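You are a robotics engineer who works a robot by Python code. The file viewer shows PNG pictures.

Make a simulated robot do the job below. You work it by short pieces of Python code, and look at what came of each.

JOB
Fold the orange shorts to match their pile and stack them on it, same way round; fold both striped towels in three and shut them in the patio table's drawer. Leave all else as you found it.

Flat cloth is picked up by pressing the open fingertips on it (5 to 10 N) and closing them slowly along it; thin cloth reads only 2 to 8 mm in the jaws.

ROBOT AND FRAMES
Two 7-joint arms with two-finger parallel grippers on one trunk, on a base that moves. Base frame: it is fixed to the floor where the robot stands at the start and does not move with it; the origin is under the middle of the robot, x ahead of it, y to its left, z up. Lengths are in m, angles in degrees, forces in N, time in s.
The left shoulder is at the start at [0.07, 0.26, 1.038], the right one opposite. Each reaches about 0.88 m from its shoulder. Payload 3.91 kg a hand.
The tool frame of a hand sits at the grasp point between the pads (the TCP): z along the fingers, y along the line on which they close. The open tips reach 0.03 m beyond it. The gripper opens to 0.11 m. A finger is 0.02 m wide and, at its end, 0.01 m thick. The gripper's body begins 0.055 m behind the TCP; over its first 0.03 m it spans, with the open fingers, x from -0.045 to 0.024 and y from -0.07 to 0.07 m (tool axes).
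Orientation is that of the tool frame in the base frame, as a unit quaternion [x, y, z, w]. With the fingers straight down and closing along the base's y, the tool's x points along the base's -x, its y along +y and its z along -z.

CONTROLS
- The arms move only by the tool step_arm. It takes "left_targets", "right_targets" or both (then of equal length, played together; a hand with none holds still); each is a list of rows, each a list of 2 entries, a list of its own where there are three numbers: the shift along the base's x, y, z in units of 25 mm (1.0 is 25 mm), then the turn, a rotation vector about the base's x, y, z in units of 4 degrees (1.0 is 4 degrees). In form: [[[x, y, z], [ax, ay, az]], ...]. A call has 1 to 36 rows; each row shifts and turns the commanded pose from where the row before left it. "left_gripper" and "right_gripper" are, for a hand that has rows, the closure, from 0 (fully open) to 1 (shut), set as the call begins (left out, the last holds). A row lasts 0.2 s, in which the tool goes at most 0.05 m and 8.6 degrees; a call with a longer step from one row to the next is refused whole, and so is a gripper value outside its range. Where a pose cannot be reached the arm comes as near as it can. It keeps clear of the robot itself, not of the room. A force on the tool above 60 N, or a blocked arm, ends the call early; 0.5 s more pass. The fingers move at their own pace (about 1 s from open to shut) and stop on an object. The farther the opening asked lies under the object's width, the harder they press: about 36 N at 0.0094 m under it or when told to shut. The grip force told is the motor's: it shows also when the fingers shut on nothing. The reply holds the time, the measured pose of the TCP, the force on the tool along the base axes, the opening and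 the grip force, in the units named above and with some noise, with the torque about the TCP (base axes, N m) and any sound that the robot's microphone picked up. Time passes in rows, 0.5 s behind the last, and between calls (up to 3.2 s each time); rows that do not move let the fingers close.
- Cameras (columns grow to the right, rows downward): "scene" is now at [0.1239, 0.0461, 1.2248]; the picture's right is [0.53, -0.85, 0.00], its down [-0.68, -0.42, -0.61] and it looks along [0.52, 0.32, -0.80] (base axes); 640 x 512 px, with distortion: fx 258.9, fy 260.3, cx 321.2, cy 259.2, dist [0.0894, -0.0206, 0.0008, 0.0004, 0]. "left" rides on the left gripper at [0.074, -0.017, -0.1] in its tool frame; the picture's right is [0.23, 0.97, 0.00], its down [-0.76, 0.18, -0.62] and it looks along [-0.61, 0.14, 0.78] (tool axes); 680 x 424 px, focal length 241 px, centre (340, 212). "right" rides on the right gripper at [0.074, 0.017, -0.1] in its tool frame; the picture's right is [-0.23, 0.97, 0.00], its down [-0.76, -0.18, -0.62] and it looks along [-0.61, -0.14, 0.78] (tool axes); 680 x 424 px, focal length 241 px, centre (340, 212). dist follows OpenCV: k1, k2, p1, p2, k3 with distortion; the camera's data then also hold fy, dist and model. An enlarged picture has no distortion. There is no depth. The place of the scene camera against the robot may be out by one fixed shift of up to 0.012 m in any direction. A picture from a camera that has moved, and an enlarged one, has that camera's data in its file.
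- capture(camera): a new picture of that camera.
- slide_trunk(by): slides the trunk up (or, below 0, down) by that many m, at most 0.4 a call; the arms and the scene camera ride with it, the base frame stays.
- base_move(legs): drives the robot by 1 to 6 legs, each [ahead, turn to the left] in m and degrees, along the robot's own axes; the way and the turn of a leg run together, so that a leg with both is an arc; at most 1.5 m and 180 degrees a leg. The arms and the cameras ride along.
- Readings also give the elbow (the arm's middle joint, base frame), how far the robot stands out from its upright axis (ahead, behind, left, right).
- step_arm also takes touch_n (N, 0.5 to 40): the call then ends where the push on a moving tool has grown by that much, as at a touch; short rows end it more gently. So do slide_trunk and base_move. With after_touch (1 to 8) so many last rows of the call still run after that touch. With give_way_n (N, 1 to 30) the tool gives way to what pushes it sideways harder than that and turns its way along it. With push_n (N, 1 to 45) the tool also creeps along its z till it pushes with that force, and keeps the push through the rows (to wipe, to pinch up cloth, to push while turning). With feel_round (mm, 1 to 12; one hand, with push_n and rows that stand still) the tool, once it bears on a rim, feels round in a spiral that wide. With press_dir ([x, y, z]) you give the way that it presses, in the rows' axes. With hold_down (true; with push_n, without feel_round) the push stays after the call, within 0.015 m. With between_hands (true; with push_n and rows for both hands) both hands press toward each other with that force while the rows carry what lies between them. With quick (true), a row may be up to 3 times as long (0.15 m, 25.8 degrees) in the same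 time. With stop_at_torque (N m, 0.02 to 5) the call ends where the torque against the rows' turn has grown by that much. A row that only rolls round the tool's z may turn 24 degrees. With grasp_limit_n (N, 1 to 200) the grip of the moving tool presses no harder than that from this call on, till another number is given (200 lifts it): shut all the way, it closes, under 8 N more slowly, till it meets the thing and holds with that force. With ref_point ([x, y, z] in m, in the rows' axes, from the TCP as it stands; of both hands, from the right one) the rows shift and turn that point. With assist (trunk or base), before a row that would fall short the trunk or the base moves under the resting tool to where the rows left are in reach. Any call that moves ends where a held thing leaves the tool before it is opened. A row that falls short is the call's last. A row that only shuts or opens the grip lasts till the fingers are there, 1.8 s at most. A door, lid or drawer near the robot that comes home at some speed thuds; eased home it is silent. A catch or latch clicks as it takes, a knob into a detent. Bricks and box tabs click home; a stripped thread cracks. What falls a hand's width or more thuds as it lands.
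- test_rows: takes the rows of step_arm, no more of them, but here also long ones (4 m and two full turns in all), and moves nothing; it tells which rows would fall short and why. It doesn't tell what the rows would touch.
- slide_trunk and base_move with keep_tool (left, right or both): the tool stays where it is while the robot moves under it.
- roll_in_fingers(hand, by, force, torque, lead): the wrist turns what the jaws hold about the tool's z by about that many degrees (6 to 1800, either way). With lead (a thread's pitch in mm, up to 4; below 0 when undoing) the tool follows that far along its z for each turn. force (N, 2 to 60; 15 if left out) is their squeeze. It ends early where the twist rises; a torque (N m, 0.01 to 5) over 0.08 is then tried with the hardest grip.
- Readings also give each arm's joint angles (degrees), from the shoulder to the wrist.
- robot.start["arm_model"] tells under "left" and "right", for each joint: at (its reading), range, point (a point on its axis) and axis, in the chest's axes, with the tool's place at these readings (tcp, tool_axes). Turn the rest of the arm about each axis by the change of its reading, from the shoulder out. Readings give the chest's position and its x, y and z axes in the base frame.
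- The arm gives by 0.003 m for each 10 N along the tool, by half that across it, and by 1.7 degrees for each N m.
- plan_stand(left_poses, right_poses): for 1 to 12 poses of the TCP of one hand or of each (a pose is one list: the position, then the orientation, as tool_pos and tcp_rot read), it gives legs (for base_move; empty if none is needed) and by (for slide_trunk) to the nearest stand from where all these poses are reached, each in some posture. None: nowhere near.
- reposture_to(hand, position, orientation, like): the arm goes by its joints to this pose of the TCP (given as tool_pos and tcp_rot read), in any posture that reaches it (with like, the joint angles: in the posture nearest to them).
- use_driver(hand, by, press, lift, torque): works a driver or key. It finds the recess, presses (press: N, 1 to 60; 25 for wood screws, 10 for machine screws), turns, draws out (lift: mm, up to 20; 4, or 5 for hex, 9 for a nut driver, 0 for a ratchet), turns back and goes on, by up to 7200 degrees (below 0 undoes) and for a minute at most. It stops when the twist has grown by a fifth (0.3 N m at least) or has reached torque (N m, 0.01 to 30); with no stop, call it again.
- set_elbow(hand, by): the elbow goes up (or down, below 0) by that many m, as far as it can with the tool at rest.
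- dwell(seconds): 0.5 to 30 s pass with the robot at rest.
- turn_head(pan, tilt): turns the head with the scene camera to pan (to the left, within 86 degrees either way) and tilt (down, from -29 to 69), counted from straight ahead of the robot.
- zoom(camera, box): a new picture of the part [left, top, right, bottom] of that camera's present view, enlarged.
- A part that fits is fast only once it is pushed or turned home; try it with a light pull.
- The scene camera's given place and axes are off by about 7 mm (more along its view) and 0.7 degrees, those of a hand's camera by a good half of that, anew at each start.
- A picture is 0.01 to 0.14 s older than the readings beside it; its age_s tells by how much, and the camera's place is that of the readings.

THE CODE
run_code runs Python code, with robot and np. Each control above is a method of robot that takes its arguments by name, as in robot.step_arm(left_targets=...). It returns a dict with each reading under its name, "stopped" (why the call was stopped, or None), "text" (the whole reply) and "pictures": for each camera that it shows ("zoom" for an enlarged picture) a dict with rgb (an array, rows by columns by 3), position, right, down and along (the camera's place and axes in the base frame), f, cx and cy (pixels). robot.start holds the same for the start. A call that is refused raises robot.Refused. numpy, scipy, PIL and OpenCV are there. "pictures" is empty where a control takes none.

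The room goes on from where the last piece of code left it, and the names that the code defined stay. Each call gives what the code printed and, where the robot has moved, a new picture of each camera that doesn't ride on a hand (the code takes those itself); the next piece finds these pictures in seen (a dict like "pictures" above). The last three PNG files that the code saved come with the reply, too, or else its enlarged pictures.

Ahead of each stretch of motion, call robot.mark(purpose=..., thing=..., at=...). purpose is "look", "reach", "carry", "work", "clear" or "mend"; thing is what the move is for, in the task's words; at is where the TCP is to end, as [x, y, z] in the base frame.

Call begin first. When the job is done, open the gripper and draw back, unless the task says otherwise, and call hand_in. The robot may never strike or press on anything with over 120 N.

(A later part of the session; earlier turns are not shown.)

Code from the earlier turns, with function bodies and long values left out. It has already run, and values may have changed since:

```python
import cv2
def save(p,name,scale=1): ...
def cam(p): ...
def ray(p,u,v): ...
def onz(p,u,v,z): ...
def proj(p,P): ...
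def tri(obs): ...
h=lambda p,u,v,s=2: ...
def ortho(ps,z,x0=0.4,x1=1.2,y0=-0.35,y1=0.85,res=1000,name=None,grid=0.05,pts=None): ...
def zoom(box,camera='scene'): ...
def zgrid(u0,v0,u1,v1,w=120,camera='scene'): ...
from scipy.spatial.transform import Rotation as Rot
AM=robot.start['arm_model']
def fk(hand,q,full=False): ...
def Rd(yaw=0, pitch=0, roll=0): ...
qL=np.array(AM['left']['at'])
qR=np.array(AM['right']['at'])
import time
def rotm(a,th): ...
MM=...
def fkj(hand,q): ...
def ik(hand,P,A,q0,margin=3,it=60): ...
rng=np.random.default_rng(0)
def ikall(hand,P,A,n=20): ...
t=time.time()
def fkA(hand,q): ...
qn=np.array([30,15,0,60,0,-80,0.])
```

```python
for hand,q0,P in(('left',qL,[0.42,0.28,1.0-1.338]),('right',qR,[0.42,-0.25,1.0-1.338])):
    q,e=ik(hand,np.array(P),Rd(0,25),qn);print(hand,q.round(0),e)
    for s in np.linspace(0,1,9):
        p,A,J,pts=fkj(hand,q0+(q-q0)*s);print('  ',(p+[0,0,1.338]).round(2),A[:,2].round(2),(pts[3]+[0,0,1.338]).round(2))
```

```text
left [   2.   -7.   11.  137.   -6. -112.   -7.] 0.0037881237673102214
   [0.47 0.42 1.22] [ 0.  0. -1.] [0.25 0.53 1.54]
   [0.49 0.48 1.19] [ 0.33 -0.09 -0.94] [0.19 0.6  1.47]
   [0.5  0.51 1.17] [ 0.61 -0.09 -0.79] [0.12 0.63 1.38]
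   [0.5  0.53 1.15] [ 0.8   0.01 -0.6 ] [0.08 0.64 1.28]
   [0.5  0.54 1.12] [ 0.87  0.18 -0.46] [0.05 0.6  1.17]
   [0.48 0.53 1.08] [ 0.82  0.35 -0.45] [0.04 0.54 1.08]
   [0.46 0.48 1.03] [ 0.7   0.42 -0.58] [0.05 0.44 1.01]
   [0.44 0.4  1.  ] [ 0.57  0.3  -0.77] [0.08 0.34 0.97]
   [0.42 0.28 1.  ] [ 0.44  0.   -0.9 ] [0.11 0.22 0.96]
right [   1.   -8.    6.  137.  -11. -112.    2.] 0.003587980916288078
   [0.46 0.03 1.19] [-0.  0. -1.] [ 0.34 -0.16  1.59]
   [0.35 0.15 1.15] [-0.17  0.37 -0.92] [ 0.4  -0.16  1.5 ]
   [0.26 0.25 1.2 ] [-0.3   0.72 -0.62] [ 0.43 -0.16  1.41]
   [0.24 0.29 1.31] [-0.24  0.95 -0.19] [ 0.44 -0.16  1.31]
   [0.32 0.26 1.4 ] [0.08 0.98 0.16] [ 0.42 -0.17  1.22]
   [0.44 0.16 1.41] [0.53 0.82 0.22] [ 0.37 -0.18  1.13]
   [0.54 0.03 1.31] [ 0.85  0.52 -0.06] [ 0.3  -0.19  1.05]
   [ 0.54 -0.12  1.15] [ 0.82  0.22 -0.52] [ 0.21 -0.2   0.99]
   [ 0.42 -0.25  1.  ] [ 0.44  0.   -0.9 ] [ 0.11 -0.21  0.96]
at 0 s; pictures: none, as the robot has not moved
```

```python
def quat(A): return Rot.from_matrix(A).as_quat().tolist()
ST={}
def upd(r,show=True):
    ST.update({k:v for k,v in r.items() if k not in('pictures',)})
    if show:
        s=f"t={r.get('clock')} stop={r.get('stopped')}"
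        for hnd in('left','right'):
            if hnd+'_tool_pos' in r:
                s+=f"\n {hnd[0].upper()} {np.round(r[hnd+'_tool_pos'],4).tolist()} F={r[hnd+'_force']} op={r[hnd+'_opening']} gf={r[hnd+'_finger_force']} q={np.round(r[hnd+'_joint angles']).astype(int).tolist()}"
        known=('clock','left_','right_','trunk travel','robot x','stands out','chest','head pan')
        ex=[l for l in r.get('text','').split('\n') if not l.startswith(known)]
        if ex: s+='\n  '+' | '.join(ex)
        print(s)
    return r
robot.mark(purpose='reach',thing='orange shorts',at=[0.48,0.28,0.96])
r=upd(robot.slide_trunk(by=0.3)); print(r['text'])
q,e=ik('left',np.array([0.48,0.28,0.96-1.338]),Rd(0,25),qn);print(q,e)
r=upd(robot.reposture_to(hand='left',position=[0.48,0.28,0.96],orientation=quat(Rd(0,25)),like=q.tolist()))
```

```text
t=4.3 stop=None
 L [0.4695, 0.4255, 1.2151] F=[-0.2, -0.2, 0.0] op=0.11 gf=0.2 q=[-37, 133, 35, 109, -68, 27, 141]
 R [0.4561, 0.0294, 1.1885] F=[0.0, 0.0, -0.2] op=0.11 gf=0.0 q=[136, -12, -132, 101, -31, 36, -155]
clock: 4.3
left_tool_pos: [0.4695, 0.4255, 1.2151]
left_tcp_rot: [-0.001, 1.0, 0.0, 0.001]
left_force: [-0.2, -0.2, 0.0]
left_ft_torque: [0.03, -0.01, 0.0]
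left_opening: 0.11
left_finger_force: 0.2
left_joint angles: [-36.9, 132.8, 34.6, 109.3, -68.0, 27.2, 140.6]
left_elbow: [0.253, 0.526, 1.537]
right_tool_pos: [0.4561, 0.0294, 1.1885]
right_tcp_rot: [0.0, 1.0, 0.0, -0.001]
right_force: [0.0, 0.0, -0.2]
right_ft_torque: [0.01, 0.0, 0.0]
right_opening: 0.11
right_finger_force: 0.0
right_joint angles: [136.0, -12.0, -131.5, 101.0, -31.2, 35.6, -154.9]
right_elbow: [0.339, -0.158, 1.585]
trunk travel left (down, up): [-0.848, 0.092]
robot x, y, heading: [0.0011, 0.005, -0.1]
stands out: [0.52, 0.28, 0.61, 0.33]
chest position: [0.0002, 0.0004, 1.3367]
chest axes: [[1.0, 0.0, -0.0001], [0.0, 1.0, -0.0003], [0.0001, 0.0003, 1.0]]
head pan, tilt: [31.8, 52.6]
[   5.9426   -2.8964    6.5729  122.6208   -2.4147 -103.3875   -4.7947] 4.203284824278267e-05
Traceback (most recent call last):
  File "code11", line 19, in <module>
    r=upd(robot.reposture_to(hand='left',position=[0.48,0.28,0.96],orientation=quat(Rd(0,25)),like=q.tolist()))
          ~~~~~~~~~~~~~~~~~~^^^^^^^^^^^^^^^^^^^^^^^^^^^^^^^^^^^^^^^^^^^^^^^^^^^^^^^^^^^^^^^^^^^^^^^^^^^^^^^^^^
Refused: it found no way there; nothing moved
at 4 s; pictures: scene
```

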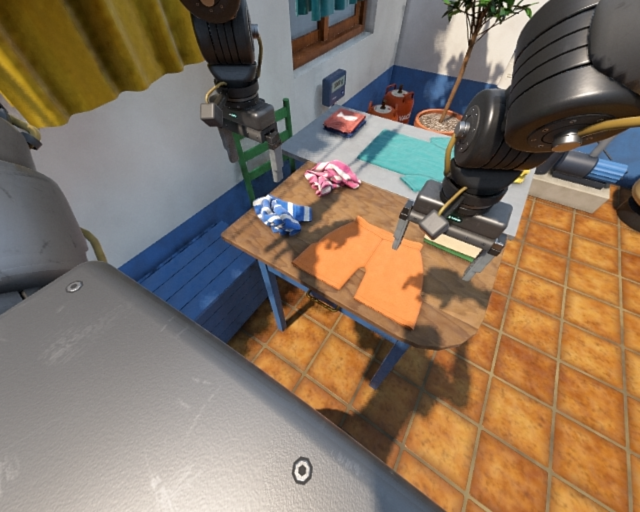

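```python
CH=np.array([0,0,1.3367])
def pathdev(hand,q0,q):
    ps=np.array([fkj(hand,q0+(q-q0)*s)[0] for s in np.linspace(0,1,13)])
    a,b=ps[0],ps[-1];d=(b-a);t=np.clip((ps-a)@d/(d@d),0,1)
    return np.linalg.norm(ps-a-np.outer(t,d),axis=1).max(), min(a[2],b[2])-ps[:,2].min(), np.linalg.norm(ps-a-np.outer(np.linspace(0,1,13),d),axis=1).max()
for hand,q0,sg in(('left',qL,1),('right',qR,-1)):
    res=[]
    for x in(0.45,0.52,0.58):
      for y in(0.15,0.25,0.35,0.45):
        for z in(0.95,1.02):
          for pit in(10,30):
            for seed in ([30,15,0,60,0,-80,0],[30,40,-30,90,-30,-80,0],[50,20,-40,90,-40,-70,0]):
              q,e=ik(hand,np.array([x,y*sg,z])-CH,Rd(0,pit),np.array(seed,float))
              if e<1e-3: res.append((pathdev(hand,q0,q),x,y*sg,z,pit,q.round(0)))
    res.sort(key=lambda r:r[0][0])
    for r in res[:10]: print(hand,np.round(r[0],3),r[1:])
```

```text
left [0.163 0.009 0.202] (0.45, 0.25, 1.02, 30, array([   5.,   -1.,   -1.,  136.,   -3., -111.,    3.]))
left [0.172 0.013 0.21 ] (0.45, 0.25, 1.02, 30, array([   7.,  -16.,   15.,  136.,  -23., -111.,    1.]))
left [0.174 0.013 0.214] (0.45, 0.25, 1.02, 30, array([   9.,  -20.,   20.,  136.,  -29., -111.,    1.]))
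left [0.18  0.005 0.201] (0.45, 0.25, 0.95, 30, array([ -2.,   0.,  -1., 128.,  -3., -96.,   4.]))
left [0.189 0.008 0.207] (0.45, 0.25, 0.95, 30, array([ -1., -10.,  12., 128., -23., -96.,   8.]))
left [0.19  0.013 0.238] (0.52, 0.25, 1.02, 30, array([  14.,   -0.,   -1.,  123.,   -2., -107.,    3.]))
left [0.19  0.009 0.208] (0.45, 0.25, 0.95, 30, array([ -1., -11.,  13., 128., -26., -96.,   9.]))
left [0.198 0.017 0.244] (0.52, 0.25, 1.02, 30, array([  16.,  -11.,   13.,  123.,  -24., -108.,    8.]))
left [0.202 0.018 0.248] (0.52, 0.25, 1.02, 30, array([  17.,  -15.,   19.,  123.,  -33., -108.,   10.]))
left [0.208 0.    0.251] (0.45, 0.35, 0.95, 30, array([  7., -16.,  32., 126.,  -3., -98., -33.]))
right [0.249 0.    0.353] (0.45, -0.15, 0.95, 30, array([  8.,  14., -33., 125.,  -4., -99.,  40.]))
right [0.267 0.    0.392] (0.52, -0.15, 0.95, 30, array([ 15.,   9., -30., 113.,   3., -96.,  28.]))
right [0.277 0.    0.403] (0.52, -0.15, 0.95, 30, array([ 13.,   3., -18., 113., -21., -96.,  40.]))
right [0.278 0.    0.404] (0.52, -0.15, 0.95, 30, array([ 12.,   3., -17., 113., -25., -96.,  41.]))
right [0.279 0.    0.417] (0.58, -0.15, 0.95, 30, array([ 20.,   2., -17., 102., -22., -92.,  39.]))
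right [0.28  0.    0.386] (0.45, -0.15, 0.95, 30, array([   4.,    3.,  -17.,  125.,  -29., -100.,   46.]))
right [0.28  0.    0.387] (0.45, -0.15, 0.95, 30, array([   4.,    3.,  -17.,  125.,  -29., -100.,   46.]))
right [0.28  0.    0.419] (0.58, -0.15, 0.95, 30, array([ 20.,   3., -18., 102., -17., -92.,  35.]))
right [0.286 0.    0.401] (0.52, -0.15, 1.02, 30, array([  19.,    5.,  -25.,  120.,   -1., -108.,   26.]))
right [0.287 0.    0.426] (0.58, -0.15, 0.95, 30, array([ 21.,   5., -26., 102.,   6., -92.,  20.]))
at 4 s; pictures: none, as the robot has not moved
```

```python
robot.mark(purpose='reach',thing='orange shorts',at=[0.45,0.25,0.96])
done=False
for P,pit in(([0.45,0.25,0.96],30),([0.43,0.25,0.98],35),([0.45,0.25,1.02],32),([0.45,0.18,0.96],30),([0.42,0.2,0.98],35)):
    q,e=ik('left',np.array(P)-CH,Rd(0,pit),qn);print(P,q.round(0),e,np.round(pathdev('left',qL,q),3))
    try:
        r=upd(robot.reposture_to(hand='left',position=P,orientation=quat(Rd(0,pit)),like=q.tolist()));break
    except robot.Refused as ex: print(ex)
```

```text
[0.45, 0.25, 0.96] [ -1.   0.  -1. 129.  -3. -98.   4.] 0.00023021012063668871 [0.178 0.006 0.201]
t=9.2 stop=None
 L [0.4504, 0.2498, 0.9597] F=[-1.0, 0.5, 0.9] op=0.11 gf=0.0 q=[-1, 1, -2, 129, -4, -98, 5]
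 R [0.456, 0.0278, 1.189] F=[0.1, -0.2, -0.2] op=0.11 gf=0.1 q=[136, -12, -132, 101, -31, 36, -155]
at 9 s; pictures: scene
```

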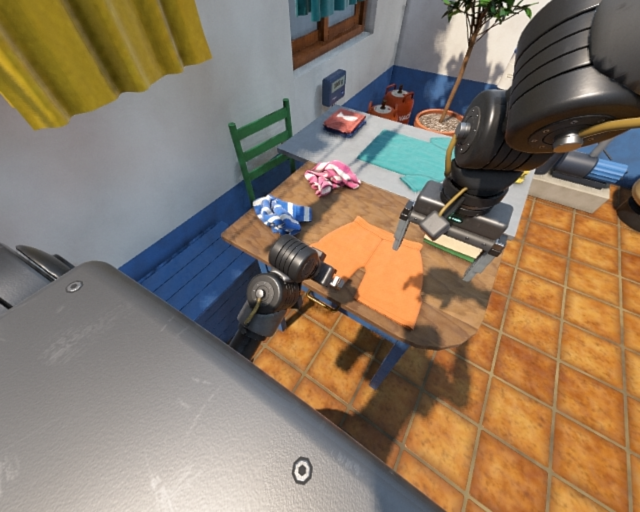

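```python
qR1=np.array(ST['right_joint angles'])
res=[]
for x in(0.4,0.46,0.52):
  for y in(-0.2,-0.12,-0.05,0.02):
    for z in(0.95,1.0):
      for pit in(15,30):
        for yaw in(0,-40,-80,40):
          for seed in ([30,15,0,60,0,-80,0],[40,10,-50,100,-30,-70,0]):
              q,e=ik('right',np.array([x,y,z])-CH,Rd(yaw,pit),np.array(seed,float))
              if e<1e-3: res.append((pathdev('right',qR1,q),x,y,z,pit,yaw,q.round(0)))
res.sort(key=lambda r:r[0][0])
for r in res[:25]: print(np.round(r[0],3),r[1:])
```

```text
[0.168 0.    0.236] (0.4, -0.12, 0.95, 30, -80, array([  36.,   29.,  -87.,  130.,   34., -104.,  134.]))
[0.176 0.    0.282] (0.4, -0.2, 0.95, 30, -80, array([ 21.,  38., -68., 135.,  36., -98., 117.]))
[0.185 0.    0.224] (0.4, -0.05, 0.95, 30, -80, array([  43.,   17.,  -96.,  123.,   40., -108.,  138.]))
[0.191 0.    0.258] (0.4, -0.12, 0.95, 30, -40, array([  23.,   26.,  -68.,  130.,   15., -104.,   95.]))
[0.196 0.    0.298] (0.4, -0.2, 1.0, 30, -80, array([  18.,   33.,  -55.,  141.,   27., -108.,  115.]))
[0.197 0.    0.292] (0.46, -0.12, 0.95, 30, -80, array([  33.,   24.,  -76.,  121.,   48., -102.,  110.]))
[0.198 0.    0.233] (0.4, -0.05, 0.95, 30, -40, array([  33.,   17.,  -80.,  123.,   20., -108.,  102.]))
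[0.204 0.    0.292] (0.46, -0.12, 1.0, 30, -80, array([  34.,   23.,  -68.,  126.,   37., -110.,  114.]))
[0.208 0.    0.225] (0.4, 0.02, 0.95, 30, -80, array([  47.,    6., -100.,  113.,   47., -111.,  136.]))
[0.209 0.    0.273] (0.46, -0.05, 0.95, 30, -80, array([  41.,   15.,  -86.,  114.,   52., -105.,  116.]))
[0.209 0.    0.242] (0.4, -0.05, 0.95, 30, -80, array([  26.,   16.,  -70.,  123.,    6., -107.,  145.]))
[0.21  0.    0.317] (0.4, -0.2, 0.95, 30, -40, array([  8.,  31., -47., 135.,  19., -98.,  75.]))
[0.213 0.    0.224] (0.4, 0.02, 0.95, 30, -40, array([  38.,    7.,  -88.,  114.,   26., -109.,  103.]))
[0.214 0.    0.345] (0.46, -0.2, 0.95, 30, -80, array([ 19.,  29., -56., 125.,  49., -98.,  92.]))
[0.214 0.    0.281] (0.4, -0.12, 0.95, 30, -80, array([  14.,   22.,  -53.,  130.,   -0., -104.,  137.]))
[0.214 0.    0.271] (0.46, -0.05, 1.0, 30, -80, array([  40.,   14.,  -76.,  120.,   36., -112.,  122.]))
[0.215 0.    0.247] (0.4, -0.05, 0.95, 30, 0, array([  23.,   15.,  -66.,  123.,    0., -107.,   66.]))
[0.215 0.    0.307] (0.46, -0.12, 0.95, 30, -40, array([  23.,   21.,  -59.,  121.,   25., -101.,   77.]))
[0.216 0.    0.226] (0.4, 0.02, 0.95, 30, -80, array([  34.,    7.,  -81.,  114.,   16., -109.,  146.]))
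[0.217 0.    0.283] (0.4, -0.12, 0.95, 30, 0, array([  14.,   21.,  -52.,  130.,   -2., -104.,   57.]))
[0.217 0.    0.339] (0.46, -0.2, 1.0, 30, -80, array([  21.,   28.,  -50.,  131.,   38., -107.,   98.]))
[0.218 0.    0.25 ] (0.4, -0.05, 0.95, 30, -40, array([  22.,   14.,  -64.,  123.,   -2., -107.,  107.]))
[0.218 0.    0.277] (0.46, -0.05, 0.95, 30, -40, array([  32.,   14.,  -72.,  115.,   28., -103.,   84.]))
[0.219 0.    0.278] (0.46, -0.05, 0.95, 30, -80, array([  31.,   14.,  -70.,  115.,   26., -103.,  126.]))
[0.219 0.    0.311] (0.46, -0.12, 0.95, 30, -80, array([  21.,   20.,  -56.,  121.,   21., -100.,  118.]))
at 9 s; pictures: none, as the robot has not moved
```

```python
robot.mark(purpose='reach',thing='orange shorts',at=[0.4,-0.2,0.95])
cands=[r for r in res if r[2]<=-0.12 and r[0][0]<0.225]
cands.sort(key=lambda r:(abs(r[5]),r[2]))
for c in cands:
    try:
        r=upd(robot.reposture_to(hand='right',position=list(c[1:4]),orientation=quat(Rd(c[5],c[4])),like=c[6].tolist()));print(c);break
    except robot.Refused as ex: print(c[1:6],ex)
```

```text
t=14.9 stop=None
 L [0.4501, 0.2499, 0.9601] F=[-1.2, 0.4, 0.8] op=0.11 gf=0.1 q=[-1, 0, -2, 129, -4, -98, 5]
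 R [0.4004, -0.1204, 0.9497] F=[0.3, 0.1, 0.0] op=0.11 gf=0.0 q=[13, 21, -51, 130, -2, -103, 56]
((np.float64(0.21653836702762277), np.float64(0.0), np.float64(0.2834931699522255)), 0.4, -0.12, 0.95, 30, 0, array([  14.,   21.,  -52.,  130.,   -2., -104.,   57.]))
at 15 s; pictures: scene
```

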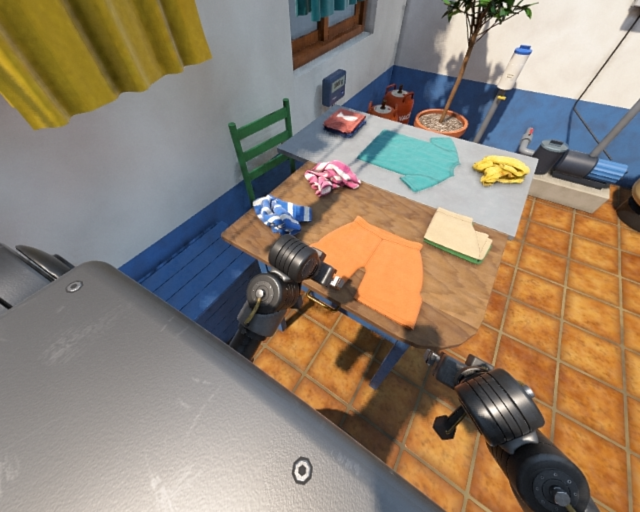

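```python
s1=robot.capture(camera='scene')['pictures']['scene'];print(cam(s1))
zp=zoom([412,195,505,270]);save(zp,'z1.png',2)
zs=zgrid(220,140,520,350,110)
ortho([s1]+zs,0.797,name='o.png');
ortho([zp],0.83,x0=0.75,x1=1.08,y0=-0.2,y1=0.2,res=3000,name='o2.png');
```

```text
{'position': array([0.124 , 0.0458, 1.5246]), 'right': array([ 0.5272, -0.8497, -0.0001]), 'down': array([-0.6755, -0.419 , -0.6067]), 'along': array([ 0.5155,  0.3199, -0.7949]), 'f': 258.9, 'cx': 321.2, 'cy': 259.2, 'fy': 260.3, 'dist': array([ 0.0894, -0.0206,  0.0008,  0.0004,  0.    ]), 'model': 'radial', 'age_s': 0.037}
at 15 s; pictures: z1.png, o.png, o2.png
```

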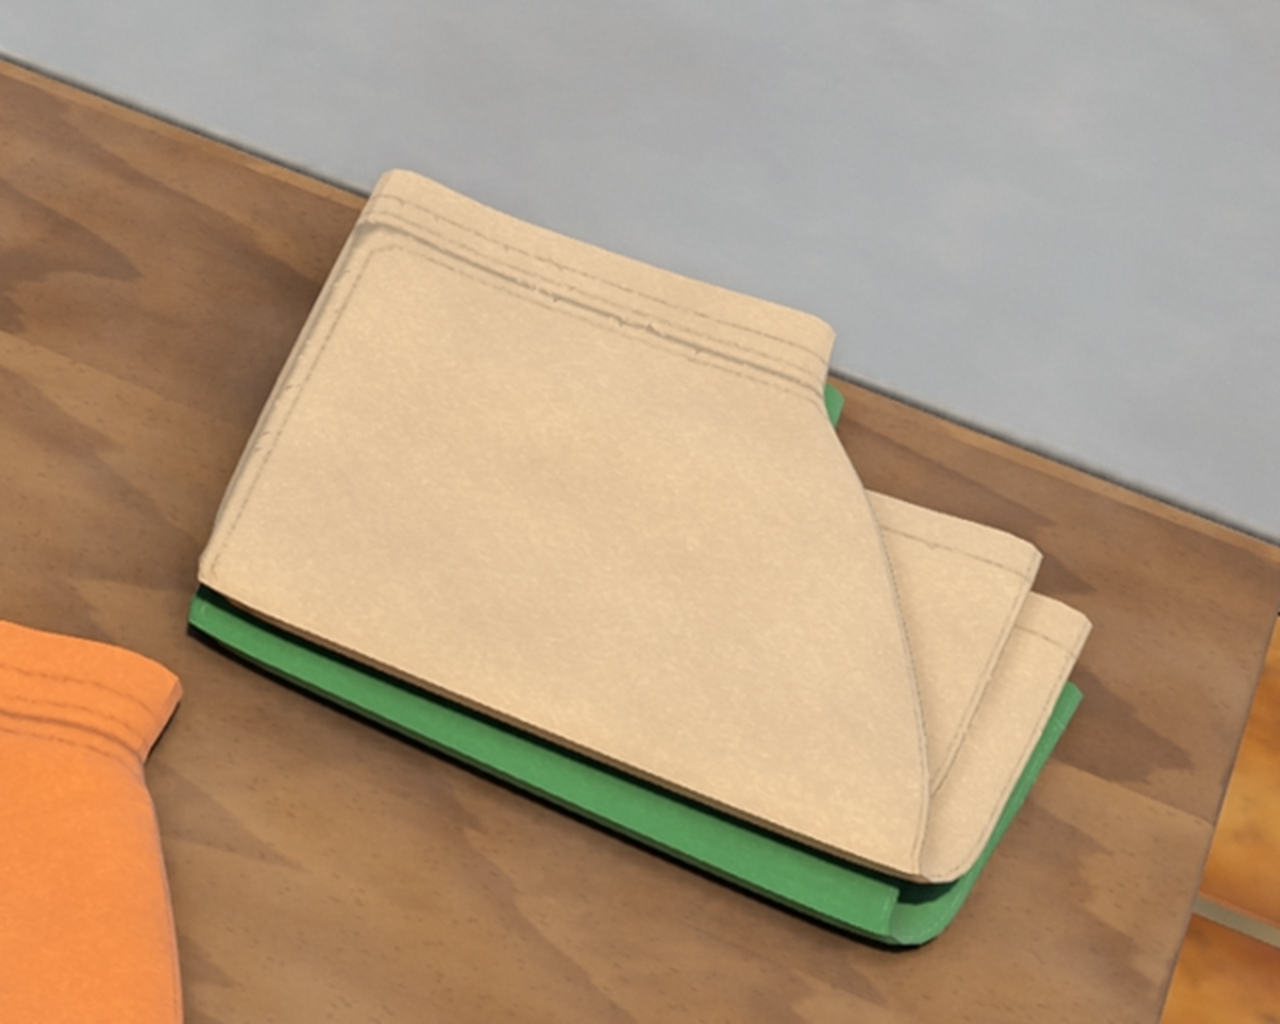

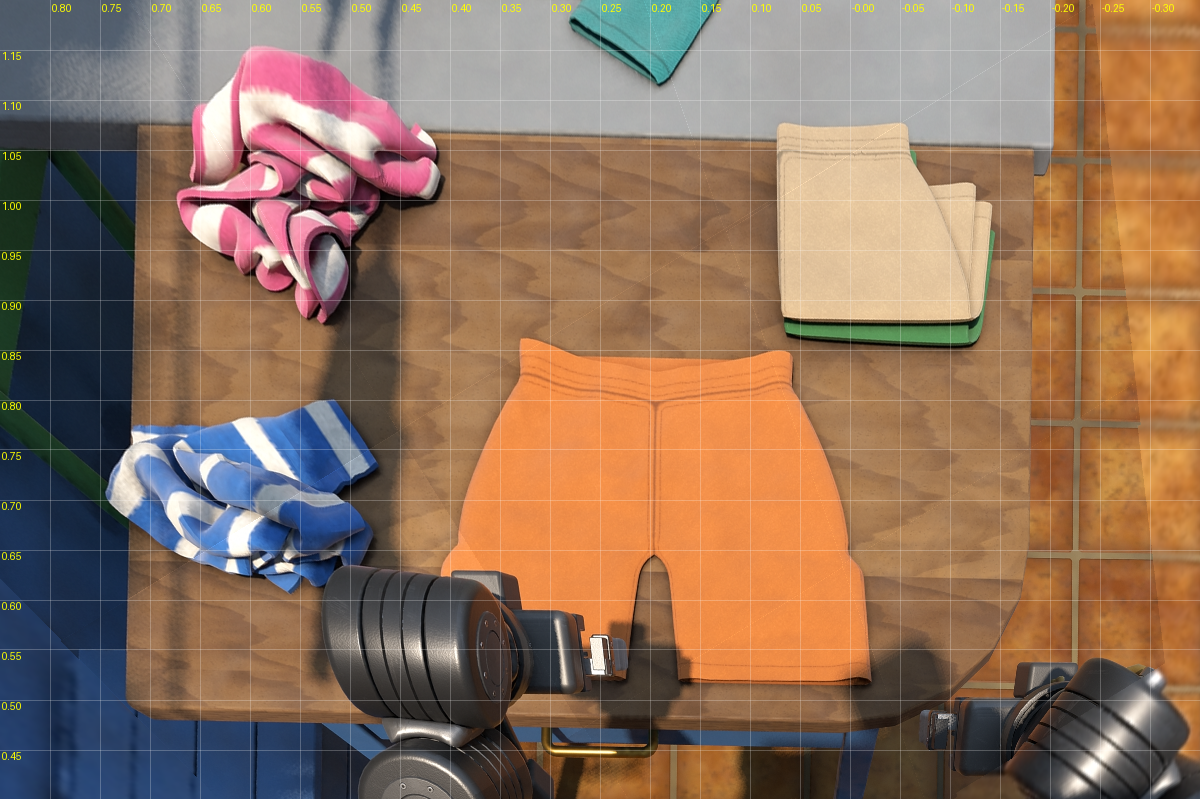

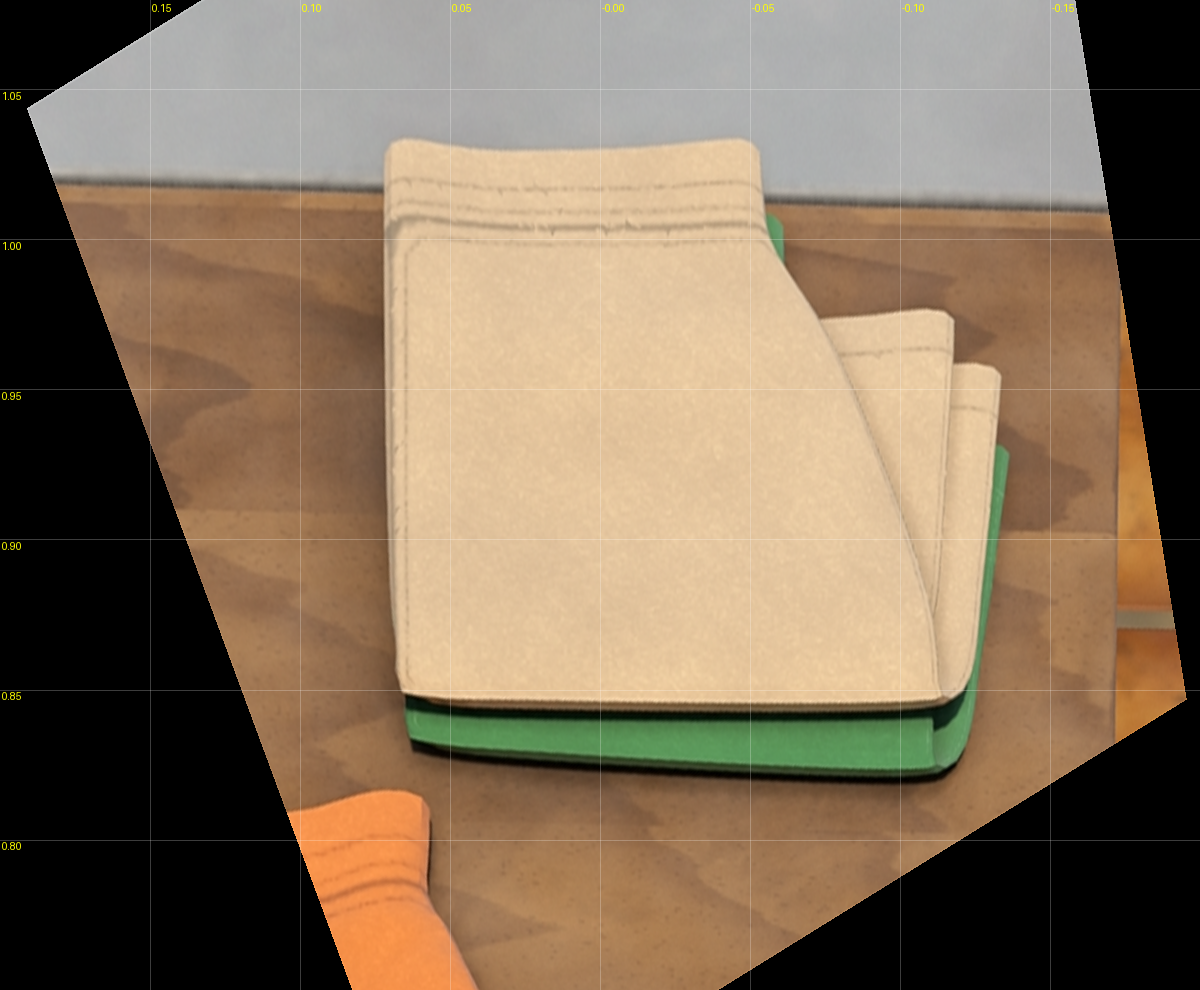

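```python
from scipy.spatial.transform import Slerp
def pose(hand): return np.array(ST[hand+'_tool_pos']),Rot.from_quat(ST[hand+'_tcp_rot']).as_matrix()
def rows_from(p0,A0,poses):
    rows=[]
    for p,A in poses:
        p=np.asarray(p,float)
        rows.append([((p-p0)/0.025).tolist(),(np.degrees(Rot.from_matrix(A@A0.T).as_rotvec())/4).tolist()]);p0,A0=p,A
    return rows
def Rz(a): return Rot.from_euler('z',a,degrees=True).as_matrix()
def Rx(a): return Rot.from_euler('x',a,degrees=True).as_matrix()
def Ry(a): return Rot.from_euler('y',a,degrees=True).as_matrix()
def basepose():
    c=np.array(ST['chest position']);ax=np.array(ST['chest axes']);return c,np.degrees(np.arctan2(ax[0][1],ax[0][0]))
def virt(poses,stand,dz=0):
    c,hd=basepose();bx,by,bh=stand
    Rr=Rz(hd-bh)
    return [(Rr@(np.asarray(p)-[bx,by,dz])+[c[0],c[1],0],Rr@A) for p,A in poses]
def test(L=None,R=None,stand=None,dz=0):
    kw={}
    for hnd,ps in(('left',L),('right',R)):
        if ps is None: continue
        if stand is not None: ps=virt(ps,stand,dz)
        kw[hnd+'_targets']=rows_from(*pose(hnd),ps)
    return robot.test_rows(**kw)['text']
TZ=0.797
def foldposes(x,r,pit,n=7,r0=-8,r1=35):
    out=[(np.array([x,0.196+r,TZ+0.10]),Rd(0,pit,r0))]
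    for s in np.linspace(0,1,n):
        th=np.pi*s; A=Rd(0,pit,r0+(r1-r0)*s)
        tip=np.array([x,0.196+r*np.cos(th),TZ+0.8*r*np.sin(th)+0.015*s])
        out.append((tip-0.03*A[:,2],A))
    return out
for stand in [(0.22,0.0,35),(0.23,0.05,30),(0.24,0.1,30),(0.22,0.0,25),(0.2,-0.08,35),(0.24,0.1,15),(0.22,0.0,45)]:
    print(stand,test(foldposes(0.555,0.205,0),foldposes(0.80,0.13,20),stand))
```

```text
(0.22, 0.0, 35) left hand would fall short: row 1, 2, 3, 4, 5, 6, 7, 8 (row 1: the arm would meet the robot's body; short by 0.121 m and 41.0 degrees; no clear posture reaches the last pose from here; with assist the robot looks for a place from which the rows are in reach)
right hand would fall short: row 2, 7, 8 (row 2: the arm is stretched; short by 0.004 m and 0.0 degrees; another posture of the arm reaches the last pose; with assist the robot looks for a place from which the rows are in reach)
(0.23, 0.05, 30) left hand would fall short: row 1, 2, 3, 4, 5, 6, 7, 8 (row 1: the arm would meet the robot's body; short by 0.109 m and 38.0 degrees; no clear posture reaches the last pose from here; with assist the robot looks for a place from which the rows are in reach)
right hand would fall short: row 7, 8 (row 7: the arm would meet the robot's body; short by 0.056 m and 7.0 degrees; another posture of the arm reaches the last pose; with assist the robot looks for a place from which the rows are in reach)
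(0.24, 0.1, 30) left hand would fall short: row 1, 2, 3, 4, 5, 6, 7, 8 (row 1: the arm would meet the robot's body; short by 0.139 m and 38.0 degrees; no clear posture reaches the last pose from here; with assist the robot looks for a place from which the rows are in reach)
right hand would fall short: row 7, 8 (row 7: the arm would meet the robot's body; short by 0.01 m and 1.0 degrees; another posture of the arm reaches the last pose; with assist the robot looks for a place from which the rows are in reach)
(0.22, 0.0, 25) left hand would fall short: row 1, 2, 3, 4, 5, 6, 7, 8 (row 1: the arm would meet the robot's body; short by 0.063 m and 35.0 degrees; no clear posture reaches the last pose from here; with assist the robot looks for a place from which the rows are in reach)
right hand would fall short: row 1, 2, 3, 7 (row 1: the arm would meet the robot's body; short by 0.038 m and 3.0 degrees; another posture of the arm reaches the last pose; with assist the robot looks for a place from which the rows are in reach)
(0.2, -0.08, 35) left hand would fall short: row 1, 2, 3, 4, 5, 6, 7, 8 (row 1: the arm would meet the robot's body; short by 0.125 m and 41.0 degrees; no clear posture reaches the last pose from here; with assist the robot looks for a place from which the rows are in reach)
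right hand would fall short: row 1, 2, 3, 7 (row 1: the arm is stretched; short by 0.04 m and 4.0 degrees; another posture of the arm reaches the last pose; with assist the robot looks for a place from which the rows are in reach)
(0.24, 0.1, 15) left hand would fall short: row 1, 2, 3, 4, 5, 6, 7, 8 (row 1: the arm would meet the robot's body; short by 0.087 m and 31.0 degrees; no clear posture reaches the last pose from here; with assist the robot looks for a place from which the rows are in reach)
right hand would fall short: row 1, 2, 5, 7, 8 (row 1: the arm would meet the robot's body; short by 0.024 m and 2.0 degrees; another posture of the arm reaches the last pose; with assist the robot looks for a place from which the rows are in reach)
(0.22, 0.0, 45) left hand would fall short: row 1, 2, 3, 4, 5, 6, 7, 8 (row 1: the arm would meet the robot's body; short by 0.191 m and 48.0 degrees; no clear posture reaches the last pose from here; with assist the robot looks for a place from which the rows are in reach)
right hand would fall short: row 7, 8 (row 7: the arm would meet the robot's body; short by 0.009 m and 1.0 degrees; another posture of the arm reaches the last pose; with assist the robot looks for a place from which the rows are in reach)
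at 15 s; pictures: scene
```

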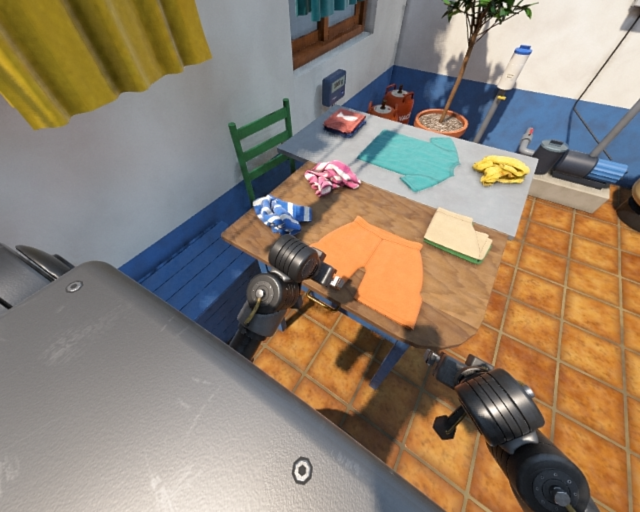

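```python
p,A=pose('left')
for nm,ps in [('fwd',[(p+[0.1,0,0],A)]),('yaw-30',[(p,Rz(-30)@A)]),('yaw+30',[(p,Rz(30)@A)]),('down',[(p+[0,0,-0.1],A)]),
              ('down+pitch0',[(p+[0.05,0,-0.1],Rd())]),('right',[(p+[0,-0.2,0],A)]),('right,down,pitch0',[(p+[0.05,-0.1,-0.1],Rd())]),
              ('then yaw',[(p+[0.05,-0.1,-0.1],Rd()),(p+[0.05,-0.1,-0.1],Rd(-35))]),('left',[(p+[0,0.2,0],A)])]:
    print(nm,test(L=ps))
print(virt(foldposes(0.555,0.205,0),(0.22,0,35))[0])
print(ST['left_tool_pos'],ST['left_tcp_rot'],basepose())
```

```text
fwd every row is in reach
yaw-30 every row is in reach
yaw+30 every row is in reach
down every row is in reach
down+pitch0 left hand would fall short: row 1 (row 1: the arm would meet the robot's body; short by 0.082 m and 22.0 degrees; another posture of the arm reaches the last pose; with assist the robot looks for a place from which the rows are in reach)
right every row is in reach
right,down,pitch0 every row is in reach
then yaw left hand would fall short: row 2 (row 2: the arm would meet the robot's body; short by 0.0 m and 35.0 degrees; another posture of the arm reaches the last pose; with assist the robot looks for a place from which the rows are in reach)
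left every row is in reach
(array([0.5046, 0.1363, 0.897 ]), array([[-0.8191,  0.5681, -0.0798],
       [ 0.5737,  0.8111, -0.114 ],
       [ 0.    , -0.1392, -0.9903]]))
[0.4501, 0.2499, 0.9601] [-0.001, 0.966, 0.001, 0.26] (array([ 0.0002, -0.    ,  1.3376]), np.float64(-0.005729577932209639))
at 15 s; pictures: scene
```

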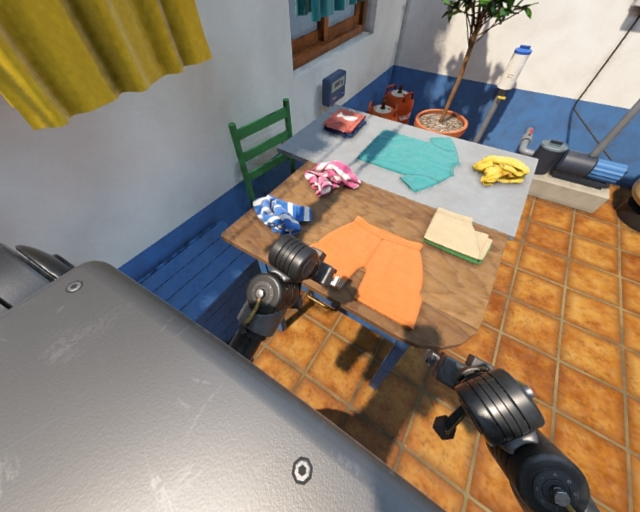

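```python
def short(t): return t.replace('; with assist the robot looks for a place from which the rows are in reach','').replace('hand would fall short','')
def showq(hand,poses,stand=None,dz=0,q=None):
    c,hd=basepose()
    if stand is not None: poses=virt(poses,stand,dz)
    q=np.array(ST[hand+'_joint angles']) if q is None else q
    for p,A in poses:
        q,e=ik(hand,Rz(-hd)@(p-c),Rz(-hd)@A,q);print('   ',hand[0],q.round(0),round(e,3),(fkj(hand,q)[3][3]+[0,0,c[2]+dz]).round(2))
for stand in [(0.22,0.0,35),(0.24,0.07,35),(0.22,0.0,45)]:
  for dz in (0,0.05):
    for pl in (15,25):
        print(stand,dz,pl,short(test(foldposes(0.555,0.205,pl),foldposes(0.80,0.13,20),stand,dz)))
showq('left',foldposes(0.555,0.205,15),(0.24,0.07,35));showq('right',foldposes(0.8,0.13,20),(0.24,0.07,35))
```

```text
(0.22, 0.0, 35) 0 15 left : row 1, 2, 3, 4, 5, 6, 7, 8 (row 1: the arm would meet the robot's body; short by 0.09 m and 25.0 degrees; no clear posture reaches the last pose from here)
right : row 2, 7, 8 (row 2: the arm is stretched; short by 0.004 m and 0.0 degrees; another posture of the arm reaches the last pose)
(0.22, 0.0, 35) 0 25 left : row 2, 3, 4, 5, 6, 7, 8 (row 2: the arm would meet the robot's body; short by 0.06 m and 0.0 degrees; no clear posture reaches the last pose from here)
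right : row 2, 7, 8 (row 2: the arm is stretched; short by 0.004 m and 0.0 degrees; another posture of the arm reaches the last pose)
(0.22, 0.0, 35) 0.05 15 left : row 1, 2, 3, 4, 5, 6, 7, 8 (row 1: the arm would meet the robot's body; short by 0.008 m and 2.0 degrees; no clear posture reaches the last pose from here)
right : row 2 (row 2: the arm is stretched; short by 0.057 m and 0.0 degrees; another posture of the arm reaches the last pose)
(0.22, 0.0, 35) 0.05 25 left : row 1, 2, 3, 7, 8 (row 1: the arm would meet the robot's body; short by 0.047 m and 10.0 degrees; no clear posture reaches the last pose from here)
right : row 2 (row 2: the arm is stretched; short by 0.057 m and 0.0 degrees; another posture of the arm reaches the last pose)
(0.24, 0.07, 35) 0 15 left : row 1, 2, 3, 4, 5, 6, 7, 8 (row 1: the arm would meet the robot's body; short by 0.106 m and 25.0 degrees; no clear posture reaches the last pose from here)
right : row 8 (row 8: the arm would meet the robot's body; short by 0.047 m and 7.0 degrees; another posture of the arm reaches the last pose)
(0.24, 0.07, 35) 0 25 left : row 2, 4, 5, 6, 7, 8 (row 2: the arm would meet the robot's body; short by 0.05 m and 0.0 degrees; no clear posture reaches the last pose from here)
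right : row 8 (row 8: the arm would meet the robot's body; short by 0.055 m and 8.0 degrees; another posture of the arm reaches the last pose)
(0.24, 0.07, 35) 0.05 15 left : row 2, 3, 4, 5, 6, 7, 8 (row 2: the arm would meet the robot's body; short by 0.06 m and 0.0 degrees; no clear posture reaches the last pose from here)
right : row 6, 7, 8 (row 6: the arm would meet the robot's body; short by 0.009 m and 1.0 degrees; another posture of the arm reaches the last pose)
(0.24, 0.07, 35) 0.05 25 left : row 1, 2, 3, 6, 7, 8 (row 1: the arm would meet the robot's body; short by 0.039 m and 7.0 degrees; no clear posture reaches the last pose from here)
right : row 6 (row 6: the arm would meet the other arm; short by 0.013 m and 1.0 degrees; another posture of the arm reaches the last pose)
(0.22, 0.0, 45) 0 15 left : row 1, 2, 3, 4, 5, 6, 7, 8 (row 1: the arm would meet the robot's body; short by 0.129 m and 29.0 degrees; no clear posture reaches the last pose from here)
right : row 7, 8 (row 7: the arm would meet the robot's body; short by 0.009 m and 1.0 degrees; another posture of the arm reaches the last pose)
(0.22, 0.0, 45) 0 25 left : row 1, 2, 3, 4, 5, 6, 7, 8 (row 1: the arm would meet the robot's body; short by 0.05 m and 11.0 degrees; no clear posture reaches the last pose from here)
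right : row 7 (row 7: the arm would meet the other arm; short by 0.022 m and 3.0 degrees; another posture of the arm reaches the last pose)
(0.22, 0.0, 45) 0.05 15 left : row 1, 2, 3, 4, 5, 6, 7, 8 (row 1: the arm would meet the robot's body; short by 0.06 m and 12.0 degrees; no clear posture reaches the last pose from here)
(0.22, 0.0, 45) 0.05 25 left : row 1, 2, 3, 4, 6, 7, 8 (row 1: the arm would meet the robot's body; short by 0.101 m and 19.0 degrees; no clear posture reaches the last pose from here)
right : row 7 (row 7: the arm would meet the other arm; short by 0.012 m and 1.0 degrees; another posture of the arm reaches the last pose)
    l [   4.  -16.   -6.  109.   -3. -106.  -25.] 0.0 [0.13 0.16 0.98]
    l [  1. -15.  -3. 100.  -4. -93. -28.] 0.0 [0.11 0.16 0.97]
    l [   4.   -7.  -22.  114.   -3. -106.  -11.] 0.0 [0.12 0.2  0.97]
    l [  12.    1.  -48.  122.    0. -112.   13.] 0.018 [0.17 0.24 0.97]
    l [  22.   -3.  -71.  118.   -0. -112.   34.] 0.046 [0.22 0.21 0.99]
    l [  25.  -16.  -87.  101.   -0. -112.   48.] 0.051 [0.22 0.13 1.02]
    l [  20.  -20.  -91.   90.  -15. -112.   63.] 0.057 [0.19 0.1  1.01]
    l [  20.  -20.  -98.   79.  -15. -103.   69.] 0.086 [0.18 0.1  1.01]
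    r [  37.   -1.  -41.   70.    7. -101.   62.] 0.0 [ 0.31 -0.23  1.05]
    r [ 35.  -3. -44.  58.   7. -89.  65.] 0.0 [ 0.31 -0.22  1.04]
    r [ 30.   2. -39.  79.   8. -96.  63.] 0.0 [ 0.28 -0.25  1.02]
    r [  22.    7.  -30.   98.    8. -100.   57.] 0.0 [ 0.24 -0.29  1.  ]
    r [ 11.   6. -16. 112.   9. -99.  45.] 0.0 [ 0.17 -0.29  0.97]
    r [  3.  -7.   8. 119.  14. -94.  16.] 0.0 [ 0.12 -0.22  0.96]
    r [ 10. -20.  28. 116.  57. -93. -48.] 0.0 [ 0.16 -0.14  0.99]
    r [ 22. -20.  52. 103.  81. -99. -90.] 0.009 [ 0.22 -0.15  1.01]
at 15 s; pictures: scene
```

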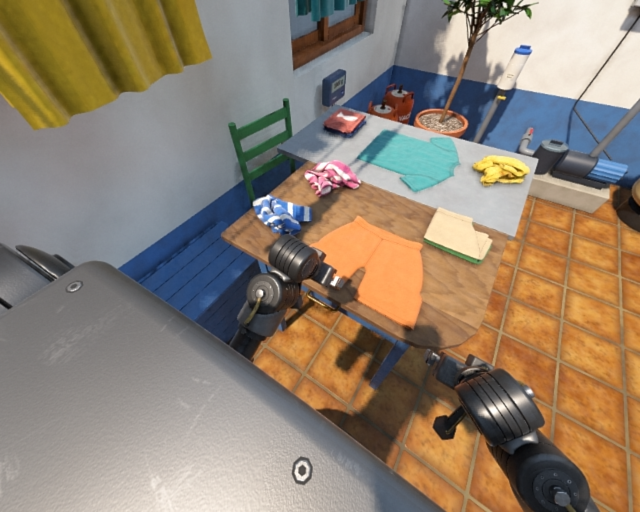

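```python
import re
def nfail(t):
    out={'left':[],'right':[]}
    for l in t.split('\n'):
        m=re.match(r'(left|right) hand would fall short: row ([\d, ]+)',l)
        if m: out[m.group(1)]=[int(a) for a in m.group(2).replace(',',' ').split()]
    return out
def foldposes(x,r,pit,n=7,r0=-8,r1=0,yaw=0,hh=0.7):
    out=[]
    for s in np.linspace(0,1,n):
        th=np.pi*s; A=Rd(yaw,pit,r0+(r1-r0)*s)
        tip=np.array([x,0.196+r*np.cos(th),TZ+hh*r*np.sin(th)+0.02*s])
        out.append((tip-0.03*A[:,2],A))
    return [(out[0][0]+[0,0,0.05],out[0][1])]+out
t=time.time();R_=[]
for stand in [(0.22,0.0,35),(0.2,-0.06,35),(0.22,0.0,25),(0.22,0.0,45),(0.24,0.07,35)]:
  for dz in (0.03,0.08):
    for pl,r1 in ((15,0),(15,-20),(30,-10)):
        tx=test(foldposes(0.56,0.2,pl,r1=r1),foldposes(0.79,0.135,25,r0=0,r1=0),stand,dz)
        print(stand,dz,pl,r1,nfail(tx),re.findall(r'\(row \d+: (.*?);',tx))
print(time.time()-t)
```

```text
(0.22, 0.0, 35) 0.03 15 0 {'left': [1, 2, 3, 4, 5, 6, 7, 8], 'right': []} ["the arm would meet the robot's body"]
(0.22, 0.0, 35) 0.03 15 -20 {'left': [1, 2, 3, 4, 5, 6, 7, 8], 'right': []} ["the arm would meet the robot's body"]
(0.22, 0.0, 35) 0.03 30 -10 {'left': [1, 2, 3, 4, 7], 'right': []} ["the arm would meet the robot's body"]
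(0.22, 0.0, 35) 0.08 15 0 {'left': [1, 2, 3, 4, 5, 7, 8], 'right': [2]} ["the arm would meet the robot's body", 'the arm is stretched']
(0.22, 0.0, 35) 0.08 15 -20 {'left': [1, 2, 3, 4, 5, 6, 7, 8], 'right': [2]} ["the arm would meet the robot's body", 'the arm is stretched']
(0.22, 0.0, 35) 0.08 30 -10 {'left': [1, 2, 3, 4, 5, 6, 7, 8], 'right': [2]} ["the arm would meet the robot's body", 'the arm is stretched']
(0.2, -0.06, 35) 0.03 15 0 {'left': [1, 2, 3, 4, 5, 6, 7, 8], 'right': [1, 2, 3]} ["the arm would meet the robot's body", 'the arm is stretched']
(0.2, -0.06, 35) 0.03 15 -20 {'left': [1, 2, 3, 4, 5, 6, 7, 8], 'right': [1, 2, 3]} ["the arm would meet the robot's body", 'the arm is stretched']
(0.2, -0.06, 35) 0.03 30 -10 {'left': [1, 2, 3, 4, 7], 'right': [1, 2, 3]} ["the arm would meet the robot's body", 'the arm is stretched']
(0.2, -0.06, 35) 0.08 15 0 {'left': [1, 2, 3, 4, 5, 6, 7, 8], 'right': [1, 2, 3, 4]} ["the arm would meet the robot's body", 'the arm is stretched']
(0.2, -0.06, 35) 0.08 15 -20 {'left': [1, 2, 3, 4, 5, 6, 7, 8], 'right': [1, 2, 3, 4]} ["the arm would meet the robot's body", 'the arm is stretched']
(0.2, -0.06, 35) 0.08 30 -10 {'left': [1, 2, 3, 4, 5, 6, 7, 8], 'right': [1, 2, 3, 4]} ["the arm would meet the robot's body", 'the arm is stretched']
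(0.22, 0.0, 25) 0.03 15 0 {'left': [2, 4, 5, 6, 7, 8], 'right': [1, 2, 3]} ["the arm would meet the robot's body", "the arm would meet the robot's body"]
(0.22, 0.0, 25) 0.03 15 -20 {'left': [2, 4, 5, 6, 7, 8], 'right': [1, 2, 3]} ["the arm would meet the robot's body", "the arm would meet the robot's body"]
(0.22, 0.0, 25) 0.03 30 -10 {'left': [1, 2, 3], 'right': [1, 2, 3]} ["the arm would meet the robot's body", "the arm would meet the robot's body"]
(0.22, 0.0, 25) 0.08 15 0 {'left': [1, 2, 3, 4, 8], 'right': [1, 2, 3, 4]} ["the arm would meet the robot's body", "the arm would meet the robot's body"]
(0.22, 0.0, 25) 0.08 15 -20 {'left': [1, 2, 3, 5, 6, 7, 8], 'right': [1, 2, 3, 4]} ["the arm would meet the robot's body", "the arm would meet the robot's body"]
(0.22, 0.0, 25) 0.08 30 -10 {'left': [1, 2, 3, 4, 5, 7], 'right': [1, 2, 3, 4]} ["the arm would meet the robot's body", "the arm would meet the robot's body"]
(0.22, 0.0, 45) 0.03 15 0 {'left': [1, 2, 3, 4, 5, 6, 7, 8], 'right': []} ["the arm would meet the robot's body"]
(0.22, 0.0, 45) 0.03 15 -20 {'left': [1, 2, 3, 4, 5, 6, 7, 8], 'right': []} ["the arm would meet the robot's body"]
(0.22, 0.0, 45) 0.03 30 -10 {'left': [1, 2, 3, 4, 5, 6, 7, 8], 'right': []} ["the arm would meet the robot's body"]
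(0.22, 0.0, 45) 0.08 15 0 {'left': [1, 2, 3, 4, 5, 6, 7, 8], 'right': []} ["the arm would meet the robot's body"]
(0.22, 0.0, 45) 0.08 15 -20 {'left': [1, 2, 3, 4, 5, 6, 7, 8], 'right': []} ["the arm would meet the robot's body"]
(0.22, 0.0, 45) 0.08 30 -10 {'left': [1, 2, 3, 4, 5, 6, 7, 8], 'right': []} ["the arm would meet the robot's body"]
(0.24, 0.07, 35) 0.03 15 0 {'left': [2, 4, 5, 6, 7, 8], 'right': []} ["the arm would meet the robot's body"]
(0.24, 0.07, 35) 0.03 15 -20 {'left': [2, 4, 5, 6, 7, 8], 'right': []} ["the arm would meet the robot's body"]
(0.24, 0.07, 35) 0.03 30 -10 {'left': [1, 2, 3, 7, 8], 'right': []} ["the arm would meet the robot's body"]
(0.24, 0.07, 35) 0.08 15 0 {'left': [1, 2, 3, 6, 7, 8], 'right': []} ["the arm would meet the robot's body"]
(0.24, 0.07, 35) 0.08 15 -20 {'left': [1, 2, 3, 4, 5, 6, 7, 8], 'right': []} ["the arm would meet the robot's body"]
(0.24, 0.07, 35) 0.08 30 -10 {'left': [1, 2, 3, 4, 5, 6, 7, 8], 'right': []} ["the arm would meet the robot's body"]
10.918635368347168
at 15 s; pictures: scene
```

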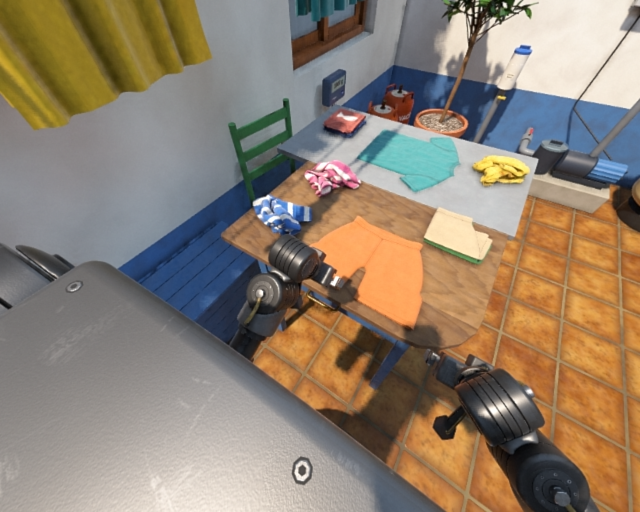

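```python
p,A=pose('left')
for yaw in (0,-35,35,90,-90):
    ps=[(p,Rd(yaw,30))]+[(p,Rd(yaw,pit)) for pit in (27,24,21,18,15,12,9)]
    t_=test(L=ps);print(yaw,short(t_))
showq('left',[(p,Rd(0,pit)) for pit in (27,24,21,18,15,12,9)])
for dy in(0,0.1,0.2):
    ps=[(p+[0,dy,0],A)]+[(p+[0.02*k,dy,-0.1],Rd(0,30-5*k)) for k in range(8)]
    print(dy,short(test(L=ps)));showq('left',ps)
```

```text
0 left : row 3, 4, 5, 6, 7, 8 (row 3: the arm would meet the robot's body; short by 0.0 m and 3.0 degrees; another posture of the arm reaches the last pose)
-35 left : row 4, 5, 6, 7, 8 (row 4: the arm would meet the robot's body; short by 0.0 m and 5.0 degrees; another posture of the arm reaches the last pose)
35 left : row 7, 8 (row 7: joint 6 at its end (1 is at the shoulder); short by 0.001 m and 3.0 degrees; another posture of the arm reaches the last pose)
90 left : row 7, 8 (row 7: joint 6 at its end (1 is at the shoulder); short by 0.001 m and 3.0 degrees; another posture of the arm reaches the last pose)
-90 left : row 7, 8 (row 7: joint 6 at its end (1 is at the shoulder); short by 0.001 m and 3.0 degrees; another posture of the arm reaches the last pose)
    l [   0.   -0.   -1.  128.   -3. -102.    4.] 0.0 [0.1  0.26 0.96]
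    l [   2.   -0.   -1.  127.   -3. -106.    3.] 0.0 [0.11 0.26 0.96]
    l [   4.   -1.   -1.  126.   -3. -109.    3.] 0.0 [0.12 0.26 0.96]
    l [   5.   -0.   -1.  125.   -1. -112.    3.] 0.001 [0.13 0.26 0.96]
    l [   5.    0.   -2.  124.    0. -112.    2.] 0.01 [0.14 0.26 0.96]
    l [   5.    0.   -2.  123.    0. -112.    2.] 0.019 [0.14 0.26 0.96]
    l [   6.    0.   -2.  122.    0. -112.    2.] 0.027 [0.14 0.26 0.96]
0 every row is in reach
    l [ -1.   1.  -1. 129.  -4. -98.   5.] 0.0 [0.09 0.26 0.96]
    l [ -7.   4.  -4. 116.  -3. -78.   9.] 0.0 [0.05 0.28 0.96]
    l [ -2.   2.  -2. 111.  -5. -84.   7.] 0.0 [0.09 0.27 0.96]
    l [  3.   0.  -1. 107.  -5. -90.   6.] 0.0 [0.12 0.26 0.96]
    l [  9.  -0.  -0. 101.  -5. -95.   5.] 0.0 [0.16 0.26 0.97]
    l [ 14.  -1.   0.  94.  -5. -98.   5.] 0.0 [0.19 0.26 0.98]
    l [  20.   -1.    1.   86.   -5. -101.    5.] 0.0 [0.23 0.25 0.99]
    l [  26.   -1.    1.   78.   -5. -103.    4.] 0.0 [0.26 0.25 1.01]
    l [  32.   -1.    1.   67.   -5. -104.    4.] 0.0 [0.3  0.25 1.03]
0.1 left : row 2 (row 2: the arm would meet the robot's body; short by 0.025 m and 0.0 degrees; another posture of the arm reaches the last pose)
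    l [   4.   -8.   21.  127.   12. -100.  -34.] 0.0 [0.12 0.22 0.96]
    l [  5. -20.  38. 113.  -5. -82. -37.] 0.002 [0.12 0.15 0.98]
    l [  4. -11.  27. 110.  -0. -86. -29.] 0.0 [0.13 0.2  0.97]
    l [  7.  -5.  20. 105.   2. -91. -23.] 0.0 [0.14 0.24 0.97]
    l [ 11.  -1.  15.  99.   3. -95. -19.] 0.0 [0.17 0.26 0.97]
    l [ 16.   2.  12.  92.   4. -98. -16.] 0.0 [0.2  0.28 0.98]
    l [  21.    4.   10.   84.    4. -101.  -14.] 0.0 [0.23 0.29 1.  ]
    l [  27.    5.    8.   75.    4. -102.  -13.] 0.0 [0.27 0.3  1.01]
    l [  33.    6.    6.   65.    4. -103.  -12.] 0.0 [0.3  0.3  1.04]
0.2 every row is in reach
    l [  14.   -6.   39.  120.   21. -104.  -60.] 0.0 [0.19 0.24 0.98]
    l [ 21. -16.  57. 106.  23. -87. -81.] 0.0 [0.22 0.18 1.  ]
    l [ 16.  -9.  42. 102.  27. -89. -70.] 0.0 [0.19 0.22 0.98]
    l [ 15.  -2.  31.  97.  30. -92. -61.] 0.0 [0.19 0.26 0.98]
    l [ 17.   3.  23.  91.  32. -94. -55.] 0.0 [0.21 0.29 0.99]
    l [ 21.   7.  17.  83.  32. -97. -50.] 0.0 [0.23 0.32 1.  ]
    l [ 25.  10.  13.  75.  32. -99. -47.] 0.0 [0.26 0.33 1.02]
    l [ 31.  11.  10.  65.  31. -99. -44.] 0.0 [0.29 0.34 1.04]
    l [ 38.  12.   7.  53.  29. -98. -42.] 0.0 [0.32 0.34 1.07]
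at 15 s; pictures: scene
```

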